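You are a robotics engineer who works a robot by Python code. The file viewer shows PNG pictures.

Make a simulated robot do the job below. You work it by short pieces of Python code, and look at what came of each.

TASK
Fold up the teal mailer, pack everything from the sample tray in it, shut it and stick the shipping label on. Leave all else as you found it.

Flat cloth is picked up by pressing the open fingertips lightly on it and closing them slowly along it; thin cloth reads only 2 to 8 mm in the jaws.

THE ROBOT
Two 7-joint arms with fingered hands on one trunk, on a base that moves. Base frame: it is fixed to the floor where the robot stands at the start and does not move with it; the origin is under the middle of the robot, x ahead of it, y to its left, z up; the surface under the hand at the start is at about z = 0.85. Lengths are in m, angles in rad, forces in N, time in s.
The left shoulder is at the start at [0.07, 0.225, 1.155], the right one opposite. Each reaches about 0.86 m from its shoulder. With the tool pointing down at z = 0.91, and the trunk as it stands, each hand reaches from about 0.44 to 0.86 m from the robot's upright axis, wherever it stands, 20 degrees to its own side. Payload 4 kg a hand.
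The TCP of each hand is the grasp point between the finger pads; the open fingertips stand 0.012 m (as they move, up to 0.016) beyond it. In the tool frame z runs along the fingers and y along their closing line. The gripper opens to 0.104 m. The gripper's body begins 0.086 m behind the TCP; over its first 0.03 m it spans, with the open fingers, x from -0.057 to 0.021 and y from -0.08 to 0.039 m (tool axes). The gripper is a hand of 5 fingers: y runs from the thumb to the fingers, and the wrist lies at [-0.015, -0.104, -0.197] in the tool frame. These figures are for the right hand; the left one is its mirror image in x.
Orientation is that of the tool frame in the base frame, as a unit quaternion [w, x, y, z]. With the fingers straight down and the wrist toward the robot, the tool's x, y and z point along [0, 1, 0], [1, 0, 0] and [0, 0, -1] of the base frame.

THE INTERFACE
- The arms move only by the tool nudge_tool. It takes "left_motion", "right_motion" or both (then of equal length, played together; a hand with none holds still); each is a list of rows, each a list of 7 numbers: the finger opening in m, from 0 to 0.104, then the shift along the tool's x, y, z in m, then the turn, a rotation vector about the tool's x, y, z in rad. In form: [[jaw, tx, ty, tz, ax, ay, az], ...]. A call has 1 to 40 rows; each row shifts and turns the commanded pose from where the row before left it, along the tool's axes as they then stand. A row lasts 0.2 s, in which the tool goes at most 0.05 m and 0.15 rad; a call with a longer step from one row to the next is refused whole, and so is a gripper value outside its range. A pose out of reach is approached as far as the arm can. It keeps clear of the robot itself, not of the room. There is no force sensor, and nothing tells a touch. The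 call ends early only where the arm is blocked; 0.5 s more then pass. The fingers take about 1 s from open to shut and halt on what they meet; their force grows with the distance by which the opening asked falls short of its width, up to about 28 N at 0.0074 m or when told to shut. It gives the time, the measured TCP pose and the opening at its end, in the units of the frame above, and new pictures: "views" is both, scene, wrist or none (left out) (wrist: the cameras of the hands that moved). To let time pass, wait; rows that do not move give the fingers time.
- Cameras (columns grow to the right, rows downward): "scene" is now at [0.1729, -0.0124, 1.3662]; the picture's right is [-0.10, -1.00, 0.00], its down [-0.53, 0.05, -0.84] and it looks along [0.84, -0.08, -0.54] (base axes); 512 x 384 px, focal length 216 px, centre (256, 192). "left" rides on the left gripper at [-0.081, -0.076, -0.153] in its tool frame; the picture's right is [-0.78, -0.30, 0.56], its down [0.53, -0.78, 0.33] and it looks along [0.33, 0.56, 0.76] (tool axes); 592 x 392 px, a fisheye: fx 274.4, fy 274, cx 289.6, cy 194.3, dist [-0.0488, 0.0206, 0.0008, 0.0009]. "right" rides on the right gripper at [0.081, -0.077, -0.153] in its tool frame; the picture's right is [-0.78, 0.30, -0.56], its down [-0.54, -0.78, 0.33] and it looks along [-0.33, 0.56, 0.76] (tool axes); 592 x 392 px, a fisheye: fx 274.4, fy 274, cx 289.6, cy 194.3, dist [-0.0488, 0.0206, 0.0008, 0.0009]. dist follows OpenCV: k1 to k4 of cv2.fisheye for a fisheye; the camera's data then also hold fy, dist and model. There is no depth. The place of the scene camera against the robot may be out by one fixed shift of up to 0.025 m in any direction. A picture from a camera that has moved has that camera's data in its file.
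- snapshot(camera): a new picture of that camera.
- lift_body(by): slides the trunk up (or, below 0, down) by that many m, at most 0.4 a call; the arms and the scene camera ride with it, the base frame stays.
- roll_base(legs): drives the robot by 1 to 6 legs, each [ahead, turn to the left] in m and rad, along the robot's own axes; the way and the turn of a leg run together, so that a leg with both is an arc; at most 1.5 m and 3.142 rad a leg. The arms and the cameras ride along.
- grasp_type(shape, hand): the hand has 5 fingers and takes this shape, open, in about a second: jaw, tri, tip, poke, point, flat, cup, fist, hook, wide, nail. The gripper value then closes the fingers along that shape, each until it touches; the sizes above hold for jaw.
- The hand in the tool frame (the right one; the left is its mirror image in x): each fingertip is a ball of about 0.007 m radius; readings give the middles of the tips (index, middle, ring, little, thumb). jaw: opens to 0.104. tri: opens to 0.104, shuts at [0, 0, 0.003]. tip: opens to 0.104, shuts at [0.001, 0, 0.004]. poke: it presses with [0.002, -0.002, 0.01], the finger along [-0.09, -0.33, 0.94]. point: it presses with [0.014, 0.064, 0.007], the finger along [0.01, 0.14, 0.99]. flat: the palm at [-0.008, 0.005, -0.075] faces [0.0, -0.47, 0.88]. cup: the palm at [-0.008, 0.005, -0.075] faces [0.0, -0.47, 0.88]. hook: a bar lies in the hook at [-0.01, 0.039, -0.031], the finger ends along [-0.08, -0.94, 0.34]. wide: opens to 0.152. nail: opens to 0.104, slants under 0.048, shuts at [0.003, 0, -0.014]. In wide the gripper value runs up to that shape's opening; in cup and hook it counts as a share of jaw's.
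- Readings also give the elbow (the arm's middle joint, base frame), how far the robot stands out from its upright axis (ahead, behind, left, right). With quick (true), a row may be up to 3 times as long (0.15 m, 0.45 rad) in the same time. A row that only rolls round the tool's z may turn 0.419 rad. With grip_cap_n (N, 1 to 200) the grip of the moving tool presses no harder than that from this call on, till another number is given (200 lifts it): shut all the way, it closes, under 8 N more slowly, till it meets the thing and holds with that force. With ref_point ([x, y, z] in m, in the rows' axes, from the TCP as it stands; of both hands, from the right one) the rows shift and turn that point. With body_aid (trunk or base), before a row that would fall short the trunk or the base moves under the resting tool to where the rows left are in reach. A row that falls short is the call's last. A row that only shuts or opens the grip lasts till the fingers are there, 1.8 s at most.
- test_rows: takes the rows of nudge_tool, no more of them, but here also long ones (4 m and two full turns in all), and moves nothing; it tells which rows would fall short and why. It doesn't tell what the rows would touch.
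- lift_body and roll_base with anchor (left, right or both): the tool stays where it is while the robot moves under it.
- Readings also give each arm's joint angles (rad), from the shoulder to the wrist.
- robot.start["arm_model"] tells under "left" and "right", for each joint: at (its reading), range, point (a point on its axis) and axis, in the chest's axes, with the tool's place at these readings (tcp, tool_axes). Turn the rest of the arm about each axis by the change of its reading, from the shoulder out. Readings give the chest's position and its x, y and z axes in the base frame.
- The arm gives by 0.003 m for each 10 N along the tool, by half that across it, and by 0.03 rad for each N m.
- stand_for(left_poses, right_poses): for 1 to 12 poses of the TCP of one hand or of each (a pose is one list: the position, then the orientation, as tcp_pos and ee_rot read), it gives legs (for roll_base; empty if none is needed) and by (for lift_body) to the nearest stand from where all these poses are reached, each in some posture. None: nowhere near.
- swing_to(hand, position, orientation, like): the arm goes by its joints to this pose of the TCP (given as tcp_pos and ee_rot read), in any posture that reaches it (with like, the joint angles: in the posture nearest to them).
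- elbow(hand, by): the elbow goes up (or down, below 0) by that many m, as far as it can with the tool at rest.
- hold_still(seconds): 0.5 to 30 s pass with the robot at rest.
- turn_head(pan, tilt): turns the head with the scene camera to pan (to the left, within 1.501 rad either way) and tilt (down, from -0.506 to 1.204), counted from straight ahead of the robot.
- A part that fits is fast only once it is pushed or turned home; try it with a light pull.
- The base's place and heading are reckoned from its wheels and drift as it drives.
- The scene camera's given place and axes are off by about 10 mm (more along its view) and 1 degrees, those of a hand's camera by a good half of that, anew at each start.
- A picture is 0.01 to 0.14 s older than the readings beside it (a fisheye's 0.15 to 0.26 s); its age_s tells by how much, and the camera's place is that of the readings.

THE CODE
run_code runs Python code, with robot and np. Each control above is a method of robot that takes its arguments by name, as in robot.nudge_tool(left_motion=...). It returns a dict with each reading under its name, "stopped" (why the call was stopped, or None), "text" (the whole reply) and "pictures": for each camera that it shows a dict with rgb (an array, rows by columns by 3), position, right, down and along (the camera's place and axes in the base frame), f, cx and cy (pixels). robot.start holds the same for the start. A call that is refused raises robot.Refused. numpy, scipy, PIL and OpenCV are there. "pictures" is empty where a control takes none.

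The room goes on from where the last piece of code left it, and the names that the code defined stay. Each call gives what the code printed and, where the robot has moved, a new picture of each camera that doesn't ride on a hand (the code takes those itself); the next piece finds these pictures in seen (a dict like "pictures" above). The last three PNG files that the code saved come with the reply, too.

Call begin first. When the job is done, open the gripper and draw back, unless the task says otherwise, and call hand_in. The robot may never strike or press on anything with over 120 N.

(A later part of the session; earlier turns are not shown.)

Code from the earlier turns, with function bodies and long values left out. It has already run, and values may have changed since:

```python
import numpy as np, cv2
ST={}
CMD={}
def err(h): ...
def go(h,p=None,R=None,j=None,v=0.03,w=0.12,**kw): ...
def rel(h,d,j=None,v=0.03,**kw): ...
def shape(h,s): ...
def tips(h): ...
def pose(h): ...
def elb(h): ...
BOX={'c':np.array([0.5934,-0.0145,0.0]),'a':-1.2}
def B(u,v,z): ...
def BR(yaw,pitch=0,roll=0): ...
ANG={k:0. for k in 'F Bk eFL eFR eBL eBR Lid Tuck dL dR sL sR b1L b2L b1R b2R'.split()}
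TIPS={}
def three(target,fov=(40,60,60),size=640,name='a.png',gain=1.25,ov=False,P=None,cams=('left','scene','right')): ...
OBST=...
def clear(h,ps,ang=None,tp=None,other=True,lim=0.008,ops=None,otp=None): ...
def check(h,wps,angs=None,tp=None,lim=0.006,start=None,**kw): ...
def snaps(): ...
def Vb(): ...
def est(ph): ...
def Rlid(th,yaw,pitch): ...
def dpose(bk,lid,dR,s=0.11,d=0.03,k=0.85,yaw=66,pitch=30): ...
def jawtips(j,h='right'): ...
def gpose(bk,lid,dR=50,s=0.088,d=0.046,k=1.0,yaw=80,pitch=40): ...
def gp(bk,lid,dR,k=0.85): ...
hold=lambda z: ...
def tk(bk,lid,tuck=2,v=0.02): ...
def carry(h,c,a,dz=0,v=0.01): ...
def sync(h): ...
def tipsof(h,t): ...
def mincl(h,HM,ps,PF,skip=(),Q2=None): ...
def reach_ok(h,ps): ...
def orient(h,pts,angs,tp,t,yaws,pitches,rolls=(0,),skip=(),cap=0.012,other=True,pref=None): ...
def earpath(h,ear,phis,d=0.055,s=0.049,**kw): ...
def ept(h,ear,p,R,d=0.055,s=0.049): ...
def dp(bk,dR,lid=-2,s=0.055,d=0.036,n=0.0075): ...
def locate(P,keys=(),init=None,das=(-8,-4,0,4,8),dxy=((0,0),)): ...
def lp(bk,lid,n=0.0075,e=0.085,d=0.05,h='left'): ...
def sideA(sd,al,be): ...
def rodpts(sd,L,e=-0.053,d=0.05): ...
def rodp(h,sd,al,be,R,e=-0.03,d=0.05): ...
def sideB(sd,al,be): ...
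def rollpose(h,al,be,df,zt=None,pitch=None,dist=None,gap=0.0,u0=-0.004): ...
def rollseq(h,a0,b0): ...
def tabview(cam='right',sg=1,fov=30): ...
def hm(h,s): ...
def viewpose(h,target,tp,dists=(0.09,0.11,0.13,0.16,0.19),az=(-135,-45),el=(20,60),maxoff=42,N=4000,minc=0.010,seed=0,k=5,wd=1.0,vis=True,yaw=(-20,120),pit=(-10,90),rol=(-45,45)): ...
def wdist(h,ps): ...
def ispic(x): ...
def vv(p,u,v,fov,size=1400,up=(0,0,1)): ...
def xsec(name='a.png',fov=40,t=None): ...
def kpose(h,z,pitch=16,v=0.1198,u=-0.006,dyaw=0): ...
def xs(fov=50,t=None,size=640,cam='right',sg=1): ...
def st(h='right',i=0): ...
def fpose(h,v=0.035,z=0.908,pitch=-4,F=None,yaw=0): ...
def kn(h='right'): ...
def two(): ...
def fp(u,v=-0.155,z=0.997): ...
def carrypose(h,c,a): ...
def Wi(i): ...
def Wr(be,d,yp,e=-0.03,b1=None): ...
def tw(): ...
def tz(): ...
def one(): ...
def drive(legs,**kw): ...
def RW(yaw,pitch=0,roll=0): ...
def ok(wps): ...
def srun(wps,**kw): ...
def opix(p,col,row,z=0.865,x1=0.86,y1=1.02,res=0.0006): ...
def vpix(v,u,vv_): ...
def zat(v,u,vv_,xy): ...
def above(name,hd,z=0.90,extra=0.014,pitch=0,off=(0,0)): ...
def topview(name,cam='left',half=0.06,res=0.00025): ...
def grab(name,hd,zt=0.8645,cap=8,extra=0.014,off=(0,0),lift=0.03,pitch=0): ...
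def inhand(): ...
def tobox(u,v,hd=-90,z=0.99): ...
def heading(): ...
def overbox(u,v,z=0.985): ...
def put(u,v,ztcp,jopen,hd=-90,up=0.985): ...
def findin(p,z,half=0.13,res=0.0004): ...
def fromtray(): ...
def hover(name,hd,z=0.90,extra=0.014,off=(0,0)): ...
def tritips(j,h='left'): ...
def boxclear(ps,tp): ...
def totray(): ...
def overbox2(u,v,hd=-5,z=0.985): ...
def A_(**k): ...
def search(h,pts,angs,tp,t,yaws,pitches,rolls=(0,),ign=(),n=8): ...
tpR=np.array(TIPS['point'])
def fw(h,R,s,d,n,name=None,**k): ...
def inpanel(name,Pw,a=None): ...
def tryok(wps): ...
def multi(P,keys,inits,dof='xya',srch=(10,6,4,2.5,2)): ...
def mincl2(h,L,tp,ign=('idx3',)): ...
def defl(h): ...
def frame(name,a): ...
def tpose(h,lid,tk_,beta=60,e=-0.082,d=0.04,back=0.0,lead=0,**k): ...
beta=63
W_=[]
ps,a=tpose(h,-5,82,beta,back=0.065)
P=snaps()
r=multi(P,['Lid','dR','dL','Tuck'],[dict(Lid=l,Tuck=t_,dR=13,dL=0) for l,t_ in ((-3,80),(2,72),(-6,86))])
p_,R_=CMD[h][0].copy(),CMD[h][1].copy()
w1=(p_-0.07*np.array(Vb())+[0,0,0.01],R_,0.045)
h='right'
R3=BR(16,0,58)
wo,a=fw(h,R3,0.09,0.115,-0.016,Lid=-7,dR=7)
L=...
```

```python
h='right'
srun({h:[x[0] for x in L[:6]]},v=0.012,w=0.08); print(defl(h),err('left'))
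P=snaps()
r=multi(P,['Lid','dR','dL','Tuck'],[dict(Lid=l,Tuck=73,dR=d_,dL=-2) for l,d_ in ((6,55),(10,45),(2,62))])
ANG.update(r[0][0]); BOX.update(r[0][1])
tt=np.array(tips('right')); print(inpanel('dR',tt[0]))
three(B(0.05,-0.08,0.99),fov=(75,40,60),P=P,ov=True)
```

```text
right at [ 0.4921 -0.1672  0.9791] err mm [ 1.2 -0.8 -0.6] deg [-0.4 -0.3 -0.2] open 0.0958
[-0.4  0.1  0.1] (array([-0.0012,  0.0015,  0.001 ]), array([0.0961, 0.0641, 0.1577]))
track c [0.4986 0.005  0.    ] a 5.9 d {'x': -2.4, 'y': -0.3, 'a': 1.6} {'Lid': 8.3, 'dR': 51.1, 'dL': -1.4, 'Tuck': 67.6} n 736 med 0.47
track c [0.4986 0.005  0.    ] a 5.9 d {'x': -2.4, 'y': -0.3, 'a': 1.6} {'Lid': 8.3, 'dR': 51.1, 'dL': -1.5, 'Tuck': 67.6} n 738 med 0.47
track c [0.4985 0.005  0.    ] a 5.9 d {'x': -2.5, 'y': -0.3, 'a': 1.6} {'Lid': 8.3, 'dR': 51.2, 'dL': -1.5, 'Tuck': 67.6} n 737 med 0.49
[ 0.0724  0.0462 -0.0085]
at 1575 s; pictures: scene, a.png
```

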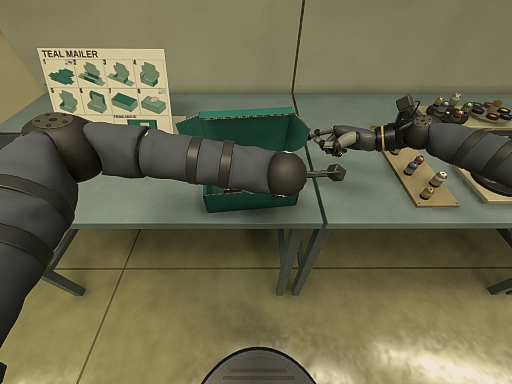

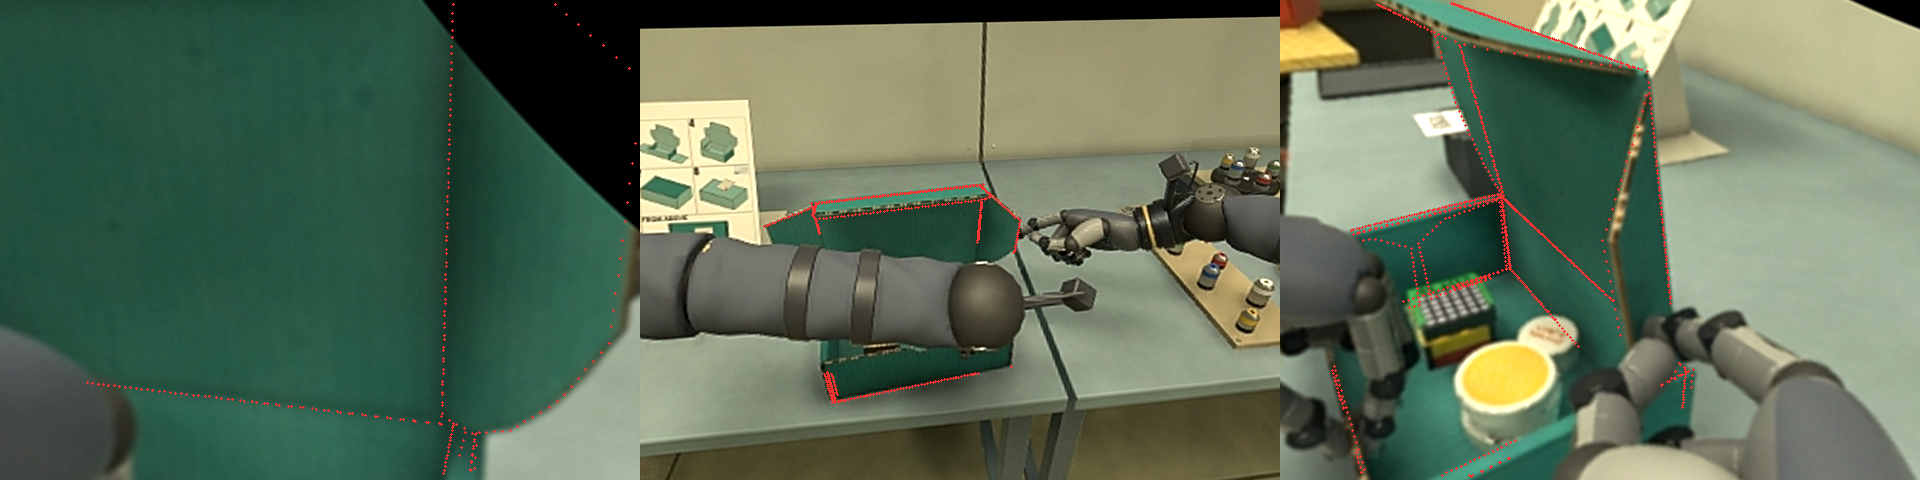

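```python
h='right'
L=[fw(h,R3,0.072,0.047,-0.008,Lid=l,dR=d_) for l,d_ in ((7,66),(6,78),(5,88),(5,94))]
srun({h:[x[0] for x in L]},v=0.010,w=0.08); print(defl(h),err('left'))
P=snaps()
r=multi(P,['Lid','dR','dL','Tuck'],[dict(Lid=l,Tuck=70,dR=d_,dL=-2) for l,d_ in ((5,90),(7,82))])
ANG.update(r[0][0]); BOX.update(r[0][1])
tt=np.array(tips('right')); print(inpanel('dR',tt[0]))
three(B(0.05,-0.08,0.99),fov=(75,40,60),P=P,ov=True)
```

```text
right at [ 0.4762 -0.1394  0.9779] err mm [ 0.4 -0.6 -1.2] deg [-0.2 -0.2 -0.4] open 0.0
[-0.2 -0.1  0.2] (array([-0.0003,  0.0005,  0.0001]), array([ 0.025 , -0.0257,  0.1543]))
track c [0.4977 0.0056 0.    ] a 5.8 d {'x': -0.9, 'y': 0.6, 'a': -0.1} {'Lid': 6.7, 'dR': 92.0, 'dL': 0.2, 'Tuck': 68.6} n 725 med 0.44
track c [0.4977 0.0056 0.    ] a 5.8 d {'x': -0.9, 'y': 0.6, 'a': -0.2} {'Lid': 6.9, 'dR': 85.8, 'dL': 0.2, 'Tuck': 68.3} n 724 med 0.45
[ 0.0723  0.0446 -0.0086]
at 1576 s; pictures: scene, a.png
```

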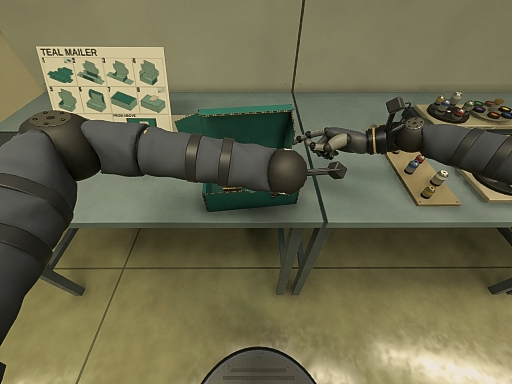

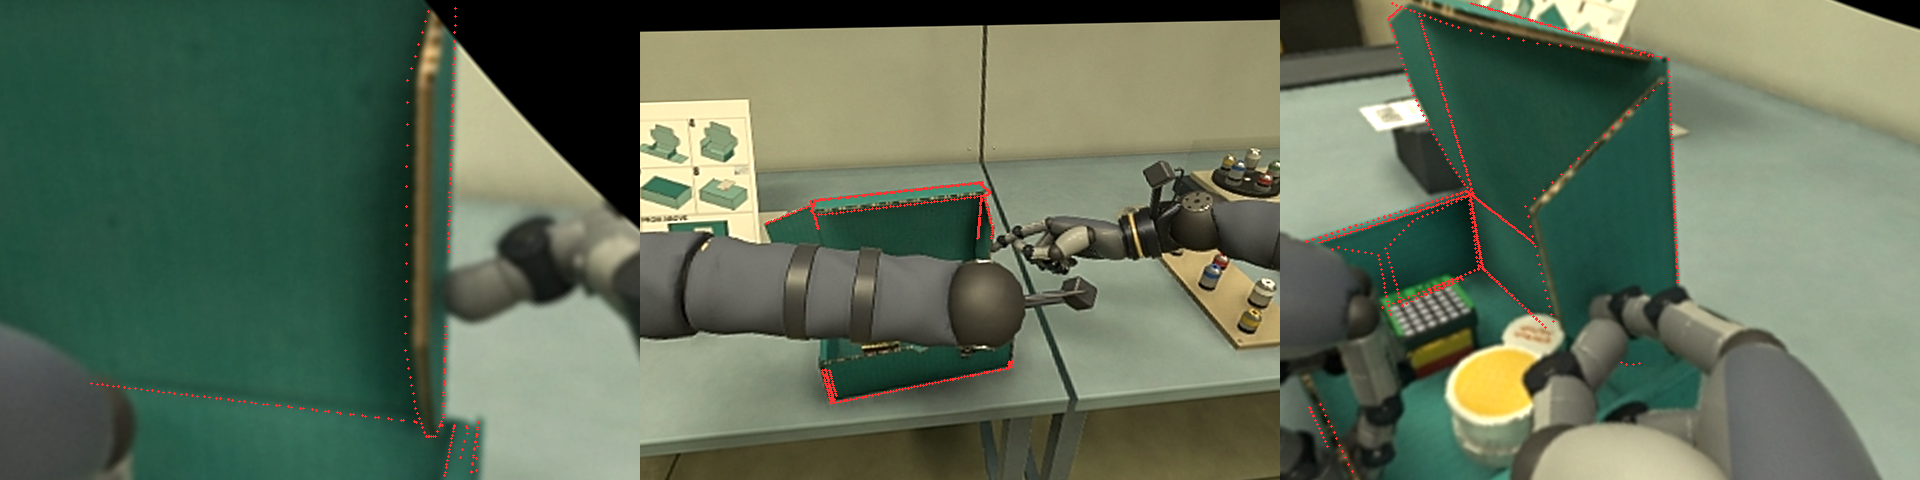

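```python
h='right'
L=[fw(h,R3,0.072,0.047,-0.008,Lid=6,dR=d_) for d_ in (80,65,52)]+[fw(h,R3,0.08,0.047,-0.045,Lid=6,dR=55)]
srun({h:[x[0] for x in L]},v=0.012,w=0.08)
P=snaps()
r=multi(P,['Lid','dR','dL','Tuck'],[dict(Lid=l,Tuck=70,dR=d_,dL=-2) for l,d_ in ((5,65),(5,55))])
ANG.update(r[0][0]); BOX.update(r[0][1])
h='left'
rel(h,[0,0,0.002],v=0.003,quiet=True)
go(h,j=0.036)
p_,R_=CMD[h][0].copy(),CMD[h][1].copy()
R3L=BR(-16,0,-58)
wl,a=fw(h,R3L,0.09,0.115,-0.016,Lid=6,dL=-2)
print(wdist(h,wl[:2]))
wps={h:[(p_+[-0.01,0,0.06],R_,0.036),(np.array([0.40,0.14,1.0]),BR(-5,10,0),0.036),(np.array([0.45,0.30,1.03]),BR(-12,5,-35),0.036),(wl[0],wl[1],0.036)]}
print(check(h,wps[h],tp=tritips(0.036,h)), tryok(wps))
```

```text
right at [ 0.5138 -0.1963  0.991 ] err mm [ 0.8 -2.6  0.3] deg [-0.2 -0.2 -0.1] open 0.0
track c [0.5008 0.0051 0.    ] a 6.4 d {'x': 3.0, 'y': -0.5, 'a': 2.0} {'Lid': 2.0, 'dR': 57.6, 'dL': -2.5, 'Tuck': 68.7} n 785 med 0.49
track c [0.5009 0.005  0.    ] a 6.3 d {'x': 3.2, 'y': -0.6, 'a': 1.6} {'Lid': 2.1, 'dR': 57.2, 'dL': -2.1, 'Tuck': 68.6} n 784 med 0.49
left at [ 0.4281 -0.0557  0.9094] err mm [-0.2  0.5 -1.1] deg [ 0.  -0.   0.2] open 0.0369
(0.507, array([ 0.446,  0.233, -0.059]))
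None ok
at 1580 s; pictures: scene
```

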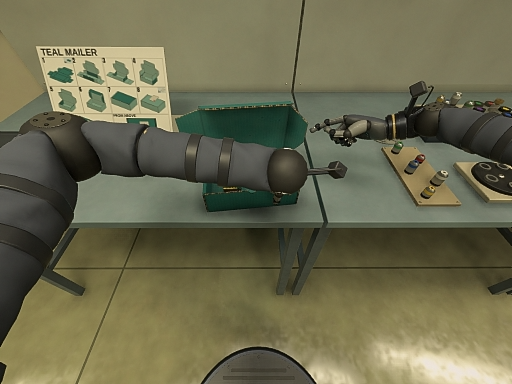

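```python
h='left'
for R3L in (BR(-16,0,-58),BR(-22,0,-45),BR(-25,-8,-45)):
    L=[fw(h,R3L,0.10,0.105,-0.016,Lid=2,dL=-2),fw(h,R3L,0.075,0.048,-0.014,Lid=2,dL=-2)]+[fw(h,R3L,0.075,0.048,-0.008,Lid=l,dL=d_) for l,d_ in ((4,12),(6,28),(7,42),(7,56),(6,70),(5,80),(5,92))]
    print(min([(c[2],c[:2],i) for i,x in enumerate(L) for c in clear(h,x[0][:2],x[1],tpL if 'tpL' in globals() else np.array(TIPS['point'])*[-1,1,1],lim=0.08) if c[0] in OBST]+[(80,)]), mincl2(h,L,np.array(TIPS['point'])*[-1,1,1]))
tpL=np.array(TIPS['point'])*[-1,1,1]
```

```text
(55, ('disp', 'palm'), 1) (6, ('dL', 'idx2'), 2)
(67, ('disp', 'lit1'), 1) (5, ('dL', 'th3'), 1)
(73, ('disp', 'lit1'), 1) (2, ('dL', 'th3'), 1)
at 1580 s; pictures: none, as the robot has not moved
```

```python
h='left'
R3L=BR(-19,0,-55)
wl,a=fw(h,R3L,0.10,0.115,-0.016,Lid=2,dL=-2)
wps={h:[(p_+[-0.01,0,0.06],R_,0.036),(np.array([0.40,0.14,1.0]),BR(-5,10,0),0.036),(np.array([0.45,0.30,1.03]),BR(-12,5,-35),0.036),(wl[0],wl[1],0.036)]}
print(check(h,wps[h],tp=tritips(0.036,h),lim=0.012))
srun(wps,v=0.035,w=0.12)
shape(h,'point')
h='right'
rel(h,[-0.03,-0.06,0.03],v=0.03,quiet=True)
shape(h,'tri')
P=snaps()
r=multi(P,['Lid','dR','dL','Tuck'],[dict(Lid=2,Tuck=68,dR=57,dL=-2)])
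ANG.update(r[0][0]); BOX.update(r[0][1])
g=fpose(h,0.055,0.906,5)
wps={h:[(np.array([0.42,-0.25,1.04]),BR(10,5,25),0.05),(np.array([0.385,-0.08,1.0]),BR(0,8,0),0.04),(g[0]+[-0.005,0,0.07],g[1],0.036),(g[0]+[0,0,0.003],g[1],0.036)]}
print(check(h,wps[h],tp=tritips(0.04,h),lim=0.008),tryok(wps))
three(B(0.03,0,0.97),fov=(60,55,60),P=P,ov=True)
```

```text
wp 0 {'F:ring1': 11}
None
left at [0.5052 0.2626 1.0148] err mm [-0.3  0.8  0.2] deg [-0.2 -0.3  0. ] open 0.0372
track c [0.5005 0.0074 0.    ] a 5.5 d {'x': -0.2, 'y': 2.3, 'a': -3.0} {'Lid': 2.3, 'dR': 52.3, 'dL': 2.5, 'Tuck': 67.0} n 1483 med 0.63
None  row 1, 2, 3, 4 (row 1: joint 3, 7 at its end (1 is at the shoulder); short by 0.019 m and 0.157 rad;
at 1589 s; pictures: scene, a.png
```

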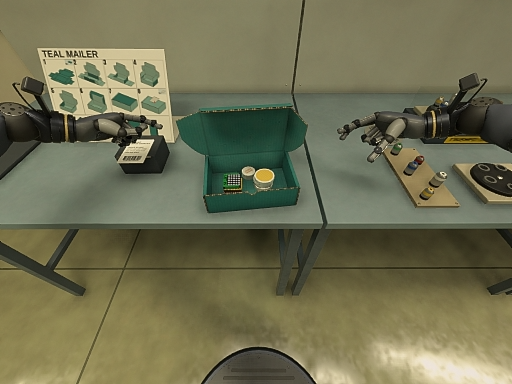

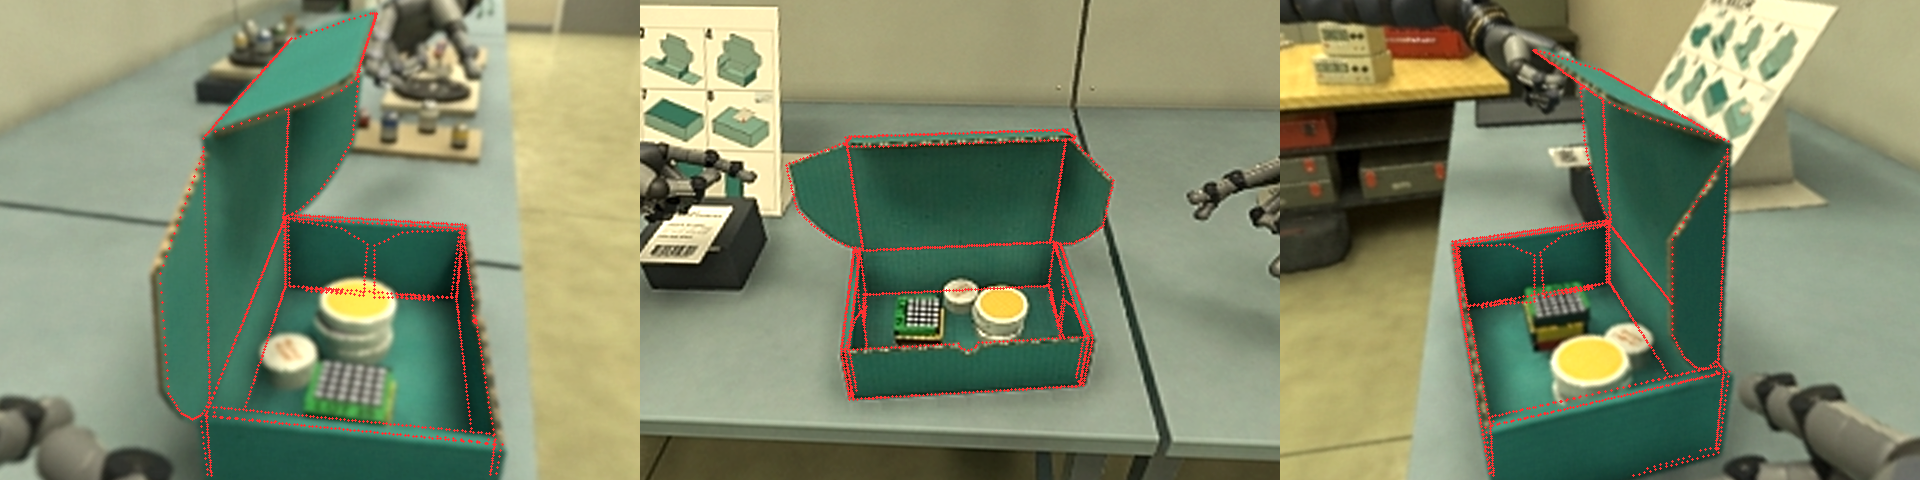

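```python
print(np.round(ST['right_joint angles'],2),np.round(ST['left_joint angles'],2), pose('right')[0])
h='right'
g=fpose(h,0.055,0.906,5)
tail=[(g[0]+[-0.005,0,0.07],g[1],0.036),(g[0]+[0,0,0.003],g[1],0.036)]
for name,mid in dict(
 a=[(np.array([0.42,-0.22,1.0]),BR(25,10,35),0.05),(np.array([0.385,-0.08,1.0]),BR(15,10,10),0.04)],
 b=[(np.array([0.40,-0.20,0.99]),BR(20,15,50),0.05),(np.array([0.385,-0.05,0.99]),BR(15,15,20),0.04)],
 c=[(np.array([0.42,-0.22,1.0]),BR(40,15,20),0.05),(np.array([0.385,-0.05,0.99]),BR(25,15,0),0.04)],
 d=[(np.array([0.42,-0.22,1.0]),BR(20,30,30),0.05),(np.array([0.385,-0.05,0.99]),BR(10,25,5),0.04)]).items():
    print(name,tryok({h:mid+tail}))
```

```text
[ 1.62  1.03 -1.8   1.31 -0.34  0.94  2.88] [ 1.37  1.15 -1.43  1.36  2.5  -0.88 -0.06] [ 0.4836 -0.2547  1.0197]
a  row 2, 3, 4 (row 2: joint 3, 7 at its end (1 is at the shoulder); short by 0.093 m and 0.314 rad; ano
b ok
c  row 2, 3, 4 (row 2: joint 3, 7 at its end (1 is at the shoulder); short by 0.106 m and 0.297 rad; ano
d ok
at 1589 s; pictures: scene
```

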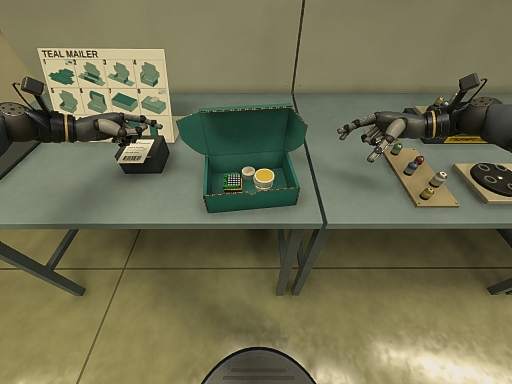

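```python
h='right'
mid=[(np.array([0.42,-0.22,1.0]),BR(20,30,30),0.05),(np.array([0.385,-0.05,0.99]),BR(10,25,5),0.04)]
print(check(h,mid+tail,tp=tritips(0.04,h),lim=0.008))
srun({h:mid+tail[:1]},v=0.03,w=0.1)
print(np.round(ST['right_joint angles'],2),elb(h))
srun({h:tail[1:]},v=0.02)
P=snaps()
r=multi(P,['Lid','dR','dL','Tuck'],[dict(Lid=2,Tuck=67,dR=52,dL=0)])
ANG.update(r[0][0]); BOX.update(r[0][1])
three(B(-0.05,0.05,0.93),fov=(60,55,50),P=P,ov=True)
```

```text
None
right at [0.4146 0.0541 0.9797] err mm [ 1.1 -0.6 -0.3] deg [-0.1 -0.4 -0.3] open 0.0357
[ 2.01  0.08 -1.99  1.84  1.12 -1.17  1.81] [ 0.2697 -0.2518  1.293 ]
right at [0.4203 0.0542 0.9108] err mm [ 1.7 -0.5 -2.2] deg [-0.2 -0.5 -0.1] open 0.0357
track c [0.4997 0.0088 0.    ] a 5.3 d {'x': -0.8, 'y': 1.4, 'a': -0.9} {'Lid': 2.4, 'dR': 53.4, 'dL': 2.8, 'Tuck': 65.2} n 836 med 0.45
at 1595 s; pictures: scene, a.png
```

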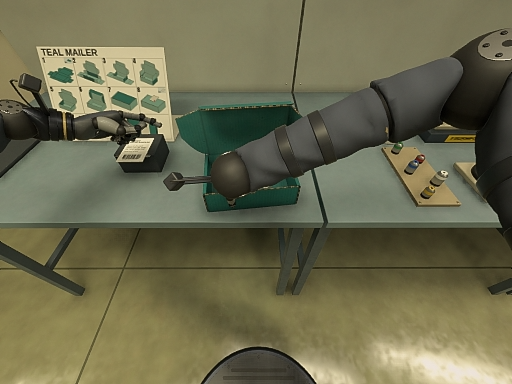

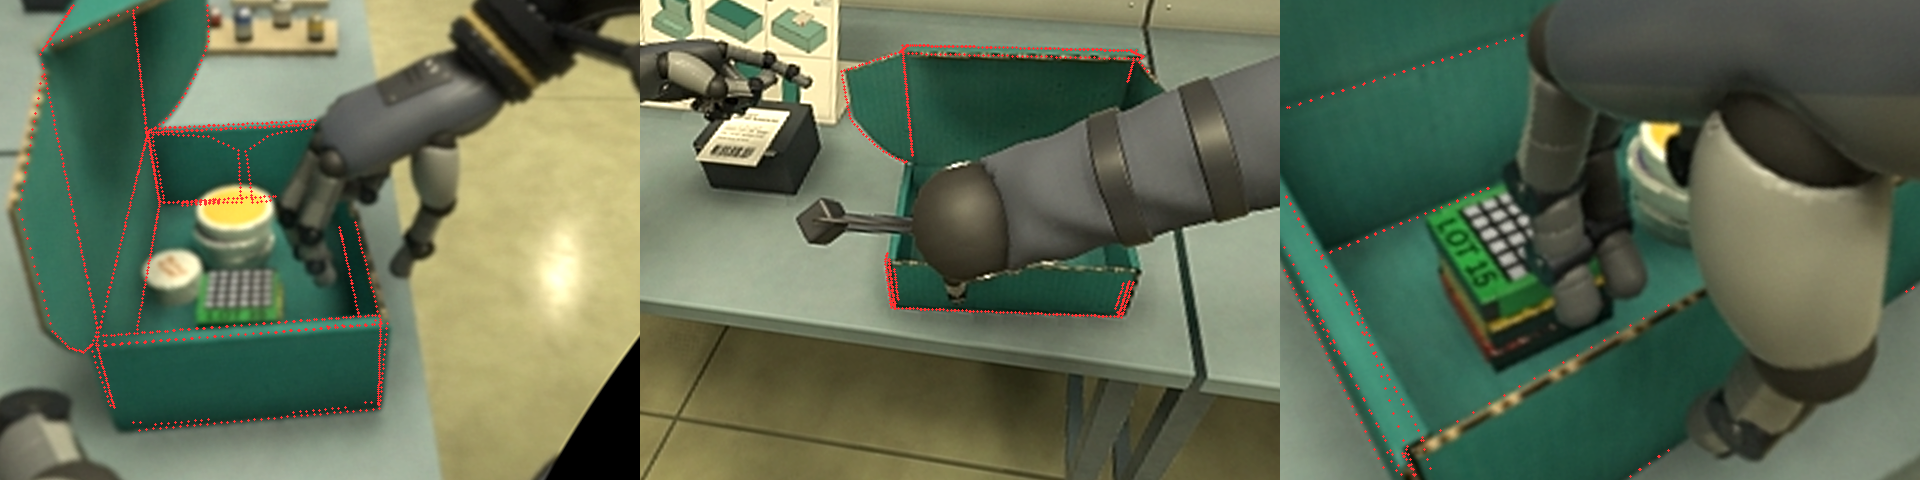

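```python
h='right'
BOX['c']=np.array([0.500,0.0078,0]); BOX['a']=5.4
go(h,j=0.014,grip_cap_n=22,quiet=True)
go(h,j=0.0,grip_cap_n=22)
rel(h,[0,0,-0.0035],v=0.002)
h='left'
L=[fw(h,R3L,0.085,0.09,-0.016,Lid=2,dL=0),fw(h,R3L,0.072,0.048,-0.015,Lid=2,dL=0)]+[fw(h,R3L,0.072,0.048,-0.008,Lid=l,dL=d_) for l,d_ in ((3,4),(6,14),(8,28),(8,42),(7,56))]
print(mincl2(h,L,tpL))
srun({h:[x[0] for x in L]},v=0.012,w=0.08); print(defl(h),err('right'))
P=snaps()
r=multi(P,['Lid','dR','dL','Tuck'],[dict(Lid=l,Tuck=66,dL=d_,dR=53) for l,d_ in ((7,54),(12,42))])
ANG.update(r[0][0]); BOX.update(r[0][1])
tt=np.array(tips(h)); print(inpanel('dL',tt[0]))
three(B(0.05,0.08,0.99),fov=(60,40,75),P=P,ov=True)
```

```text
right at [0.42   0.0544 0.9105] err mm [ 1.5 -0.3 -2.5] deg [-0.1 -0.4 -0.3] open 0.0
right at [0.4194 0.0549 0.9099] err mm [0.9 0.2 0.4] deg [-0.1 -0.5 -0.3] open 0.0
(4, ('dL', 'idx2'), 2)
left at [0.4564 0.1791 0.9769] err mm [-1.1  2.  -2.4] deg [-0.3 -0.3  0.4] open 0.0
[1.2 0.7 0.8] (array([-0.0006, -0.0002, -0.0001]), array([-0.0028, -0.029 , -0.2927]))
track c [0.5001 0.0067 0.    ] a 4.9 d {'x': 0.1, 'y': -1.1, 'a': -1.6} {'Lid': 14.8, 'dR': 49.1, 'dL': 48.4, 'Tuck': 45.7} n 740 med 0.63
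track c [0.5001 0.0066 0.    ] a 4.9 d {'x': 0.1, 'y': -1.2, 'a': -1.6} {'Lid': 14.6, 'dR': 49.5, 'dL': 46.5, 'Tuck': 66.6} n 754 med 0.61
[ 0.0737  0.0462 -0.0097]
at 1602 s; pictures: scene, a.png
```

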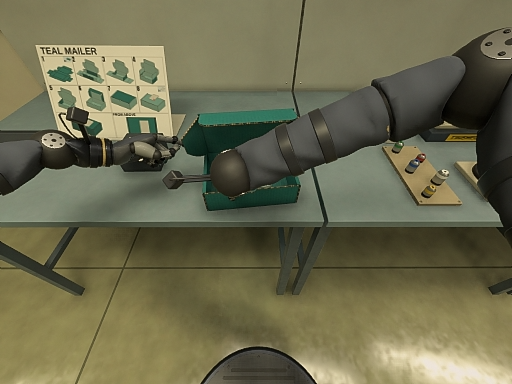

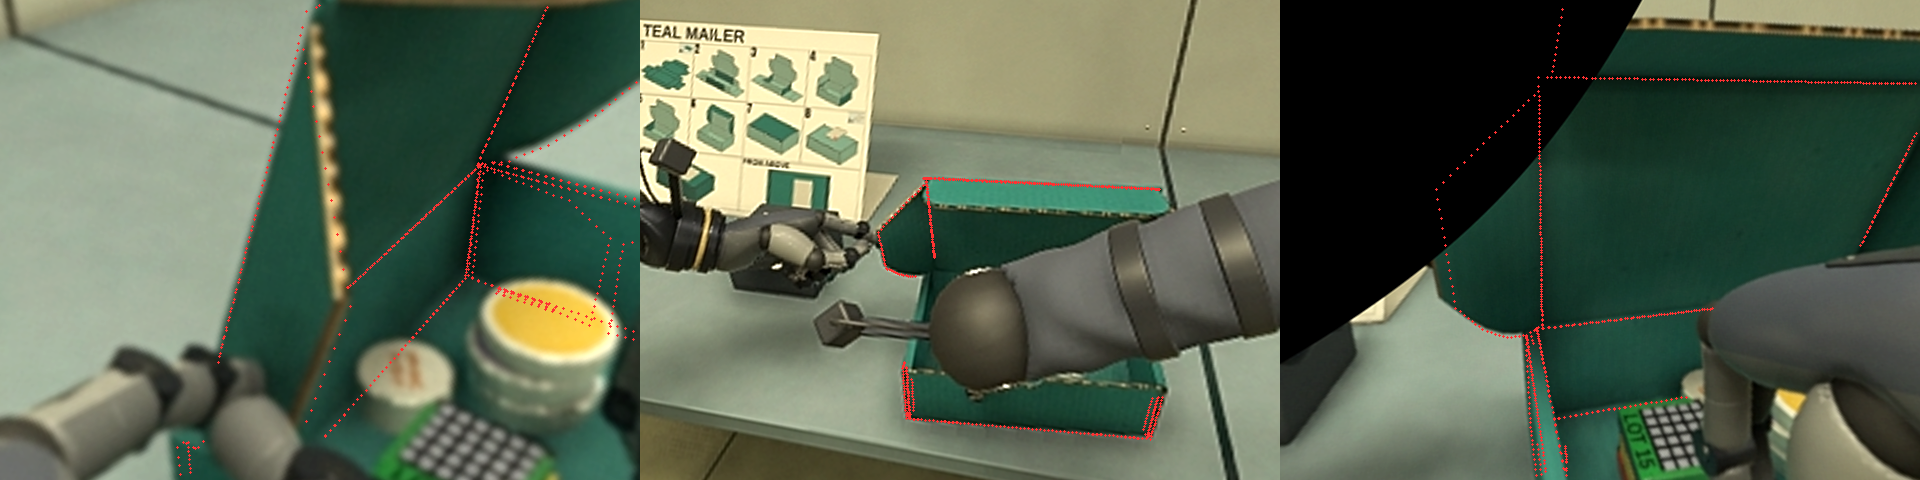

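```python
h='left'
L=[fw(h,R3L,0.072,0.048,-0.008,Lid=l,dL=d_) for l,d_ in ((6,66),(6,78),(6,88),(6,94))]
srun({h:[x[0] for x in L]},v=0.008,w=0.08); print(defl(h),err('right'))
P=snaps()
r=multi(P,['Lid','dR','dL','Tuck'],[dict(Lid=l,Tuck=66,dL=d_,dR=50) for l,d_ in ((7,88),(10,80))])
ANG.update(r[0][0]); BOX.update(r[0][1])
tt=np.array(tips(h)); print(inpanel('dL',tt[0]))
three(B(0.05,0.08,0.99),fov=(60,40,60),P=P,ov=True)
```

```text
left at [0.451  0.148  0.9776] err mm [ 1.4  1.9 -0.8] deg [ 0.1 -0.1  0.1] open 0.096
[-0.7 -0.8  0.3] (array([-0.0003, -0.0004, -0.0003]), array([-0.0801, -0.1203, -0.1343]))
track c [0.5011 0.0063 0.    ] a 5.3 d {'x': 1.0, 'y': -0.4, 'a': 1.1} {'Lid': 8.3, 'dR': 50.0, 'dL': 87.1, 'Tuck': 67.6} n 766 med 0.43
track c [0.5011 0.0064 0.    ] a 5.3 d {'x': 1.0, 'y': -0.4, 'a': 1.1} {'Lid': 8.3, 'dR': 50.0, 'dL': 85.5, 'Tuck': 67.6} n 760 med 0.43
[ 0.074   0.0461 -0.0049]
at 1604 s; pictures: scene, a.png
```

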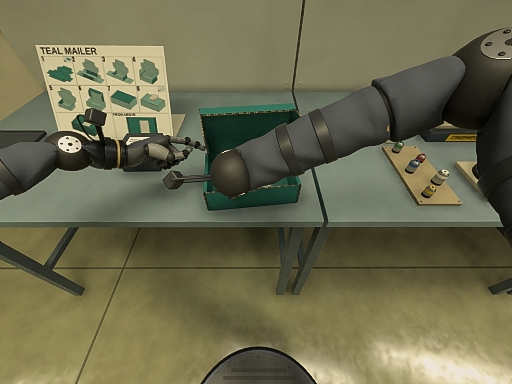

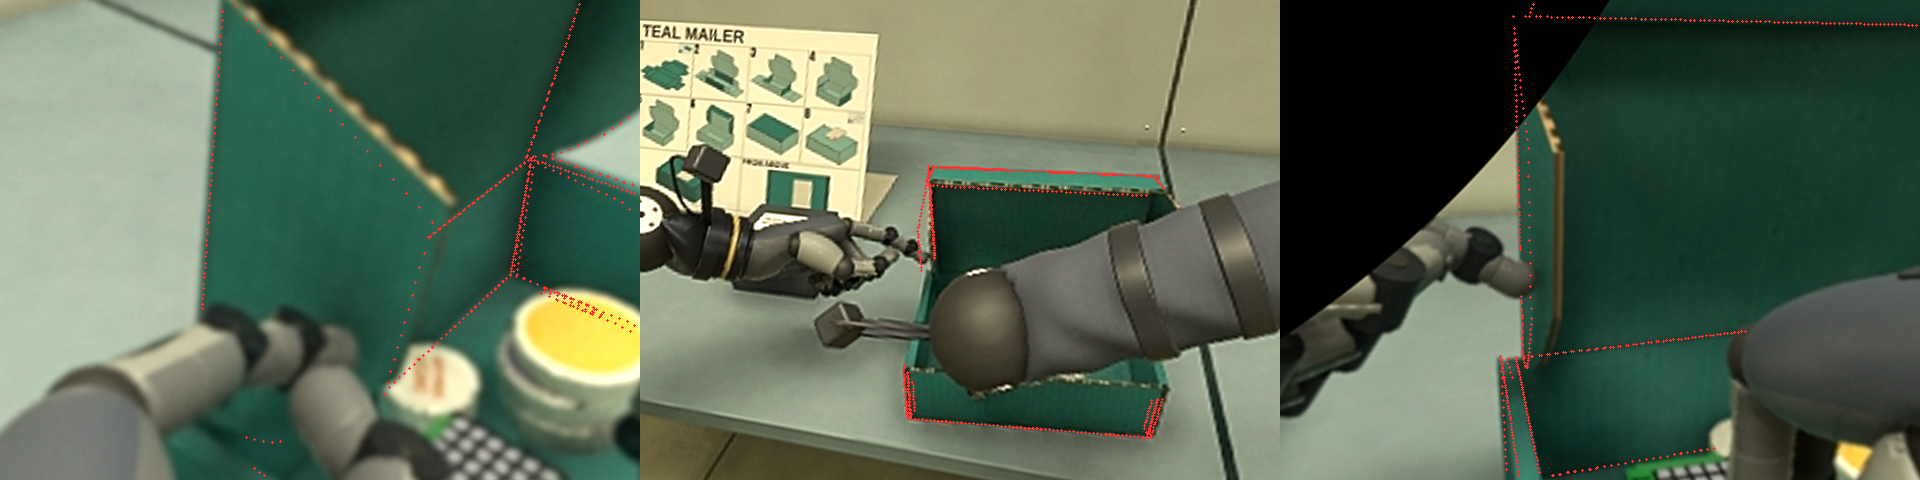

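```python
r=multi(P,['dL'],[dict(dL=d_) for d_ in (94,99)])
h='left'
L=[fw(h,R3L,0.072,0.047,-0.008,Lid=7,dL=d_) for d_ in (84,70,56)]+[fw(h,R3L,0.10,0.04,-0.04,Lid=6,dL=56)]
srun({h:[x[0] for x in L]},v=0.012,w=0.08)
h='right'
rel(h,[0,0,0.002],v=0.003,quiet=True)
go(h,j=0.036)
p_,R_=CMD[h][0].copy(),CMD[h][1].copy()
R3=BR(22,0,55)
wo,a=fw(h,R3,0.11,0.035,-0.06,Lid=5,dR=52)
wps={h:[(p_+[-0.008,0,0.065],R_,0.036),(np.array([0.385,-0.06,0.99]),BR(10,25,5),0.04),(np.array([0.42,-0.22,1.0]),BR(20,30,30),0.04),(wo[0],wo[1],0.04)]}
print(check(h,wps[h],tp=tritips(0.04,h),lim=0.008),tryok(wps))
srun(wps,v=0.03,w=0.1)
shape(h,'point')
print(np.round(ST['right_joint angles'],2),elb(h))
P=snaps()
r=multi(P,['Lid','dR','dL','Tuck'],[dict(Lid=5,Tuck=66,dL=58,dR=50)])
ANG.update(r[0][0]); BOX.update(r[0][1])
three(B(0.03,0,0.98),fov=(60,55,60),P=P,ov=True)
```

```text
track c [0.5013 0.0064 0.    ] a 5.2 d {'x': 0.2, 'y': 0.0, 'a': -0.2} {'dL': 98.0} n 771 med 0.43
track c [0.5013 0.0064 0.    ] a 5.2 d {'x': 0.2, 'y': 0.0, 'a': -0.2} {'dL': 98.0} n 771 med 0.43
left at [0.4772 0.2001 1.0097] err mm [-1.4  0.5 -1.5] deg [ 0.2 -0.1 -0.2] open 0.0002
right at [0.4197 0.0537 0.9098] err mm [ 1.2 -1.  -1.7] deg [-0.2 -0.  -0.2] open 0.035
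None ok
right at [ 0.5379 -0.2033  1.0235] err mm [-0.5 -0.3 -0.3] deg [ 0.1  0.  -0.1] open 0.039
[ 1.82  0.68 -2.23  1.    0.07  1.04  2.65] [ 0.227  -0.4351  1.2088]
track c [0.5019 0.0052 0.    ] a 5.4 d {'x': 0.7, 'y': -1.1, 'a': 0.5} {'Lid': 1.9, 'dR': 53.5, 'dL': 58.1, 'Tuck': 68.6} n 1373 med 0.62
at 1614 s; pictures: scene, a.png
```

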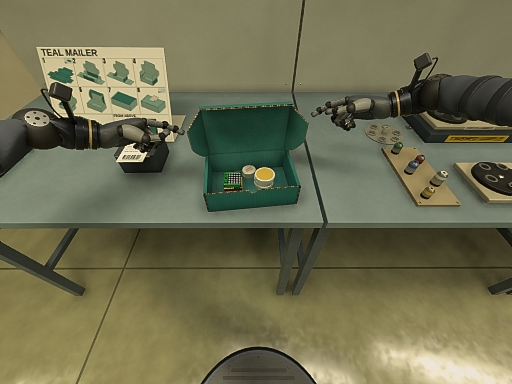

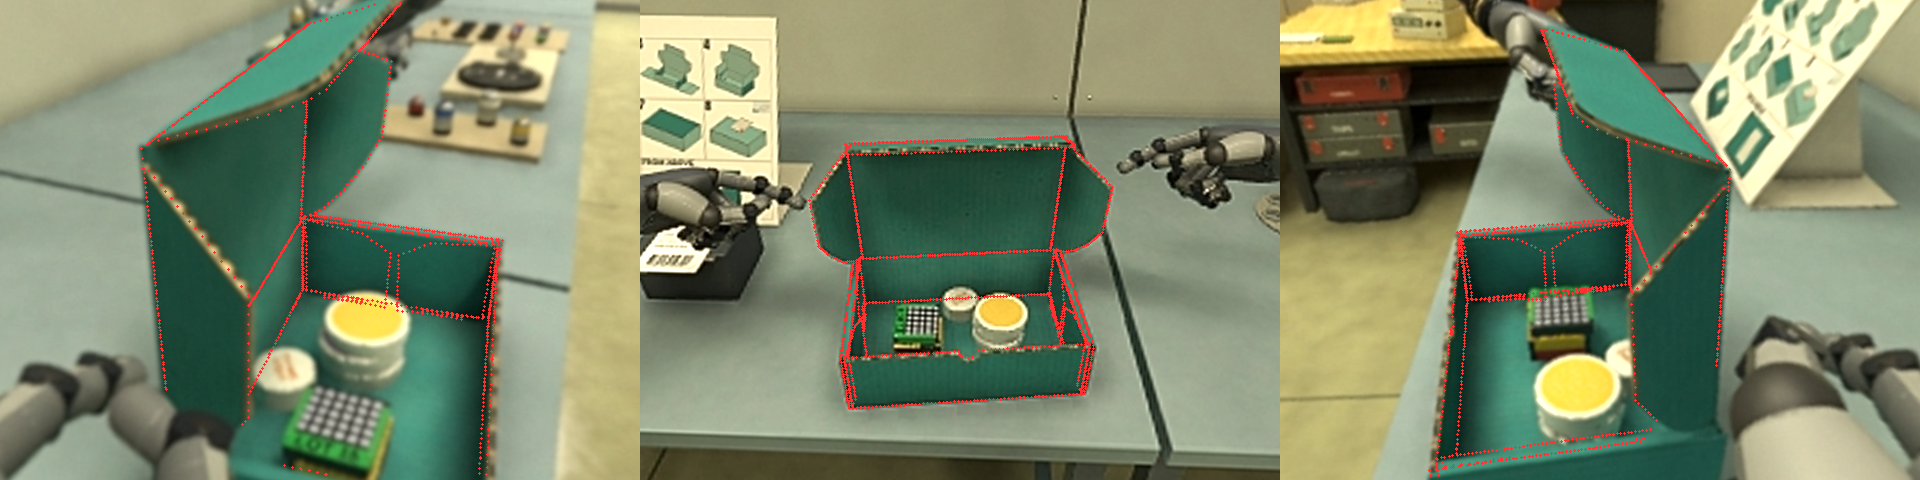

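```python
BOX['c']=np.array([0.5012,0.0058,0]); BOX['a']=5.4
RR=BR(25,0,55); RL=BR(-25,0,-55)
def pair(seq):
    W={'left':[],'right':[]}; LL={'left':[],'right':[]}
    for (s,d,n,l,tl,tr) in seq:
        for h,R in (('left',RL),('right',RR)):
            x=fw(h,R,s,d,n,Lid=l,dL=tl,dR=tr); W[h].append(x[0]); LL[h].append(x)
    return W,LL
seq1=[(0.117,0.032,-0.022,2,58,54),(0.117,0.032,-0.010,2,58,54),(0.117,0.032,-0.008,3,70,68),(0.116,0.032,-0.008,5,82,81),(0.115,0.032,-0.008,7,93,93)]
seq2=[(0.113,0.032,-0.008,15,94,94),(0.111,0.032,-0.008,23,94,94),(0.111,0.032,-0.008,31,94,94),(0.111,0.032,-0.008,40,93,93),(0.112,0.032,-0.008,50,92,92),(0.113,0.032,-0.008,58,91,91)]
W,LL=pair(seq1+seq2)
print(mincl2('left',LL['left'],tpL),mincl2('right',LL['right'],tpR),tryok(W))
```

```text
(11, ('dL', 'idx2'), 4) (11, ('dR', 'idx2'), 4) ok
at 1614 s; pictures: scene
```

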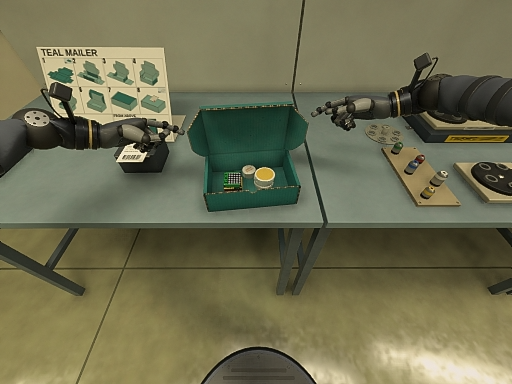

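```python
W,LL=pair(seq1)
srun({h:W[h][:2] for h in W},v=0.015,w=0.08)
srun({h:W[h][2:] for h in W},v=0.005,w=0.08)
print(defl('left'),defl('right'))
P=snaps()
r=multi(P,['Lid','dR','dL','Tuck'],[dict(Lid=7,Tuck=68,dL=t_,dR=t_) for t_ in (86,93,100)])
ANG.update(r[1][0]); BOX.update(r[1][1])
print(inpanel('dL',tips('left')[0]),inpanel('dR',tips('right')[0]))
three(B(0.04,0,0.98),fov=(70,45,70),P=P,ov=True)
```

```text
left at [0.478  0.1761 1.0284] err mm [-1.   0.3 -0.5] deg [ 0.3 -0.2  0.1] open 0.0002
right at [ 0.5135 -0.1684  1.0289] err mm [ 0.4 -1.8 -0.1] deg [-0.  -0.2 -0.3] open 0.0962
left at [0.4606 0.1577 1.0211] err mm [-0.2  2.8 -1.2] deg [ 0.1 -0.2  0.4] open 0.0002
right at [ 0.4901 -0.1491  1.0216] err mm [ 0.6 -0.9 -0.7] deg [ 0.1 -0.3 -0.5] open 0.0
[-0.1  0.8  0.3] [ 0.3 -0.4  1.4]
track c [0.5008 0.0057 0.    ] a 5.5 d {'x': -0.4, 'y': -0.1, 'a': 0.4} {'Lid': 8.9, 'dR': 95.0, 'dL': 99.6, 'Tuck': 64.3} n 1252 med 0.46
track c [0.5008 0.0057 0.    ] a 5.5 d {'x': -0.4, 'y': -0.1, 'a': 0.4} {'Lid': 8.9, 'dR': 95.3, 'dL': 99.6, 'Tuck': 64.3} n 1252 med 0.46
track c [0.5008 0.0057 0.    ] a 5.5 d {'x': -0.4, 'y': -0.1, 'a': 0.4} {'Lid': 8.9, 'dR': 95.3, 'dL': 99.6, 'Tuck': 64.2} n 1253 med 0.46
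[ 0.115   0.0258 -0.0142] [ 0.1155  0.0285 -0.0102]
at 1618 s; pictures: scene, a.png
```

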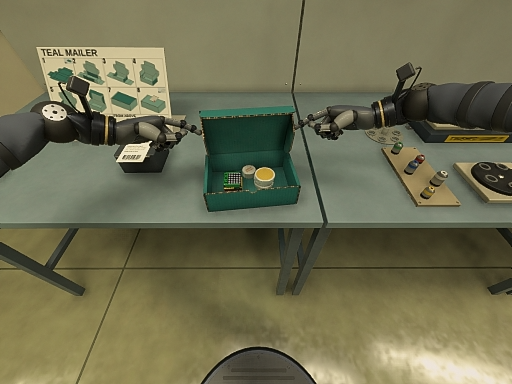

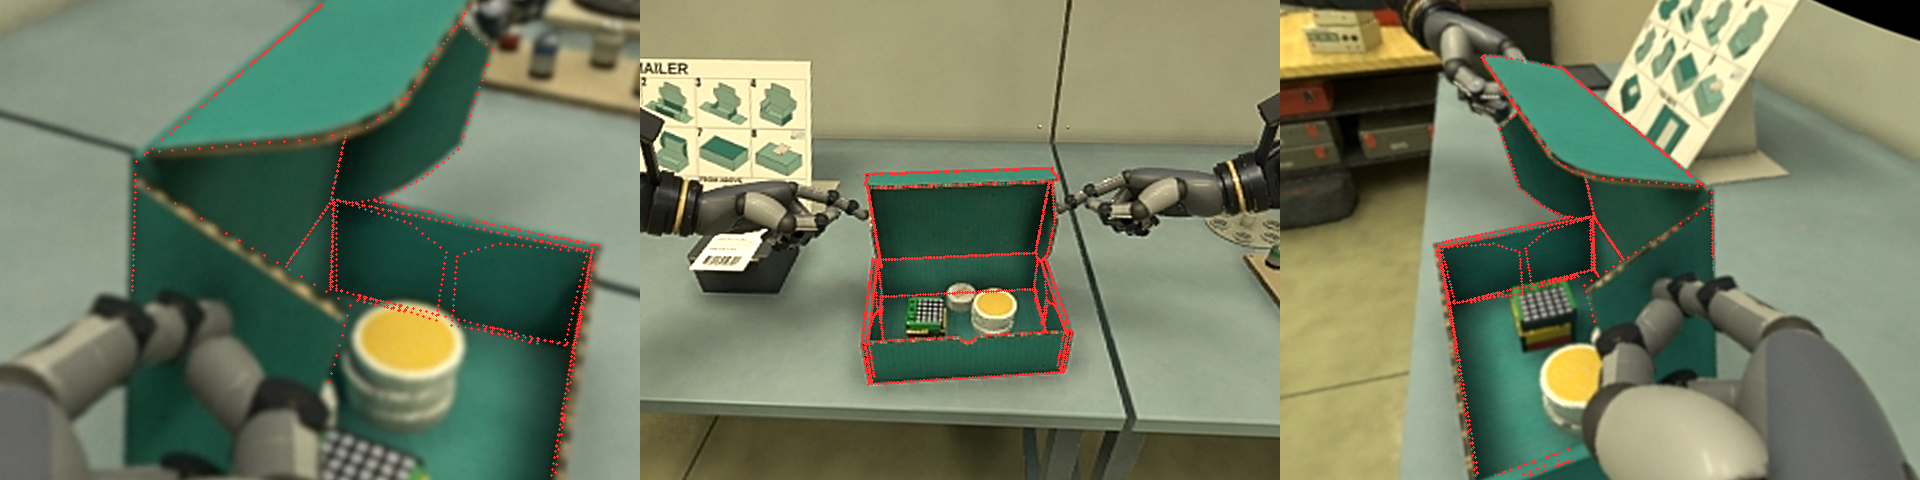

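```python
W,LL=pair([(0.113,0.032,-0.008,15,93,93),(0.111,0.032,-0.008,23,93,93),(0.111,0.032,-0.008,32,93,93)])
srun(W,v=0.006,w=0.08)
print(defl('left'),defl('right'))
P=snaps()
r=multi(P,['Lid','dR','dL','Tuck'],[dict(Lid=l,Tuck=66,dL=98,dR=95) for l in (18,25,32)])
ANG.update(r[1][0]); BOX.update(r[1][1])
print(inpanel('dL',tips('left')[0]),inpanel('dR',tips('right')[0]))
three(B(0.03,0,0.96),fov=(70,45,70),P=P,ov=True)
```

```text
left at [0.42   0.1528 0.9853] err mm [-1.2  1.8 -2.6] deg [ 0.2 -0.1  0.1] open 0.0002
right at [ 0.4496 -0.1527  0.9867] err mm [-0.8 -0.7 -1.2] deg [ 0.  -0.2 -0.1] open 0.0958
[-0.1  0.8  0.3] [-0.   0.6 -0.1]
track c [0.5021 0.0047 0.    ] a 5.4 d {'x': 1.4, 'y': -1.0, 'a': -0.3} {'Lid': 10.1, 'dR': 91.8, 'dL': 90.8, 'Tuck': 109.1} n 1027 med 0.69
track c [0.5021 0.0052 0.    ] a 5.5 d {'x': 1.3, 'y': -0.5, 'a': -0.1} {'Lid': 24.9, 'dR': 105.1, 'dL': 93.8, 'Tuck': 74.5} n 873 med 0.65
track c [0.5021 0.0051 0.    ] a 5.5 d {'x': 1.3, 'y': -0.6, 'a': 0.0} {'Lid': 34.2, 'dR': 84.9, 'dL': 92.2, 'Tuck': 58.3} n 768 med 0.59
[ 0.105   0.0483 -0.0124] [ 0.1065  0.0445 -0.0194]
at 1620 s; pictures: scene, a.png
```

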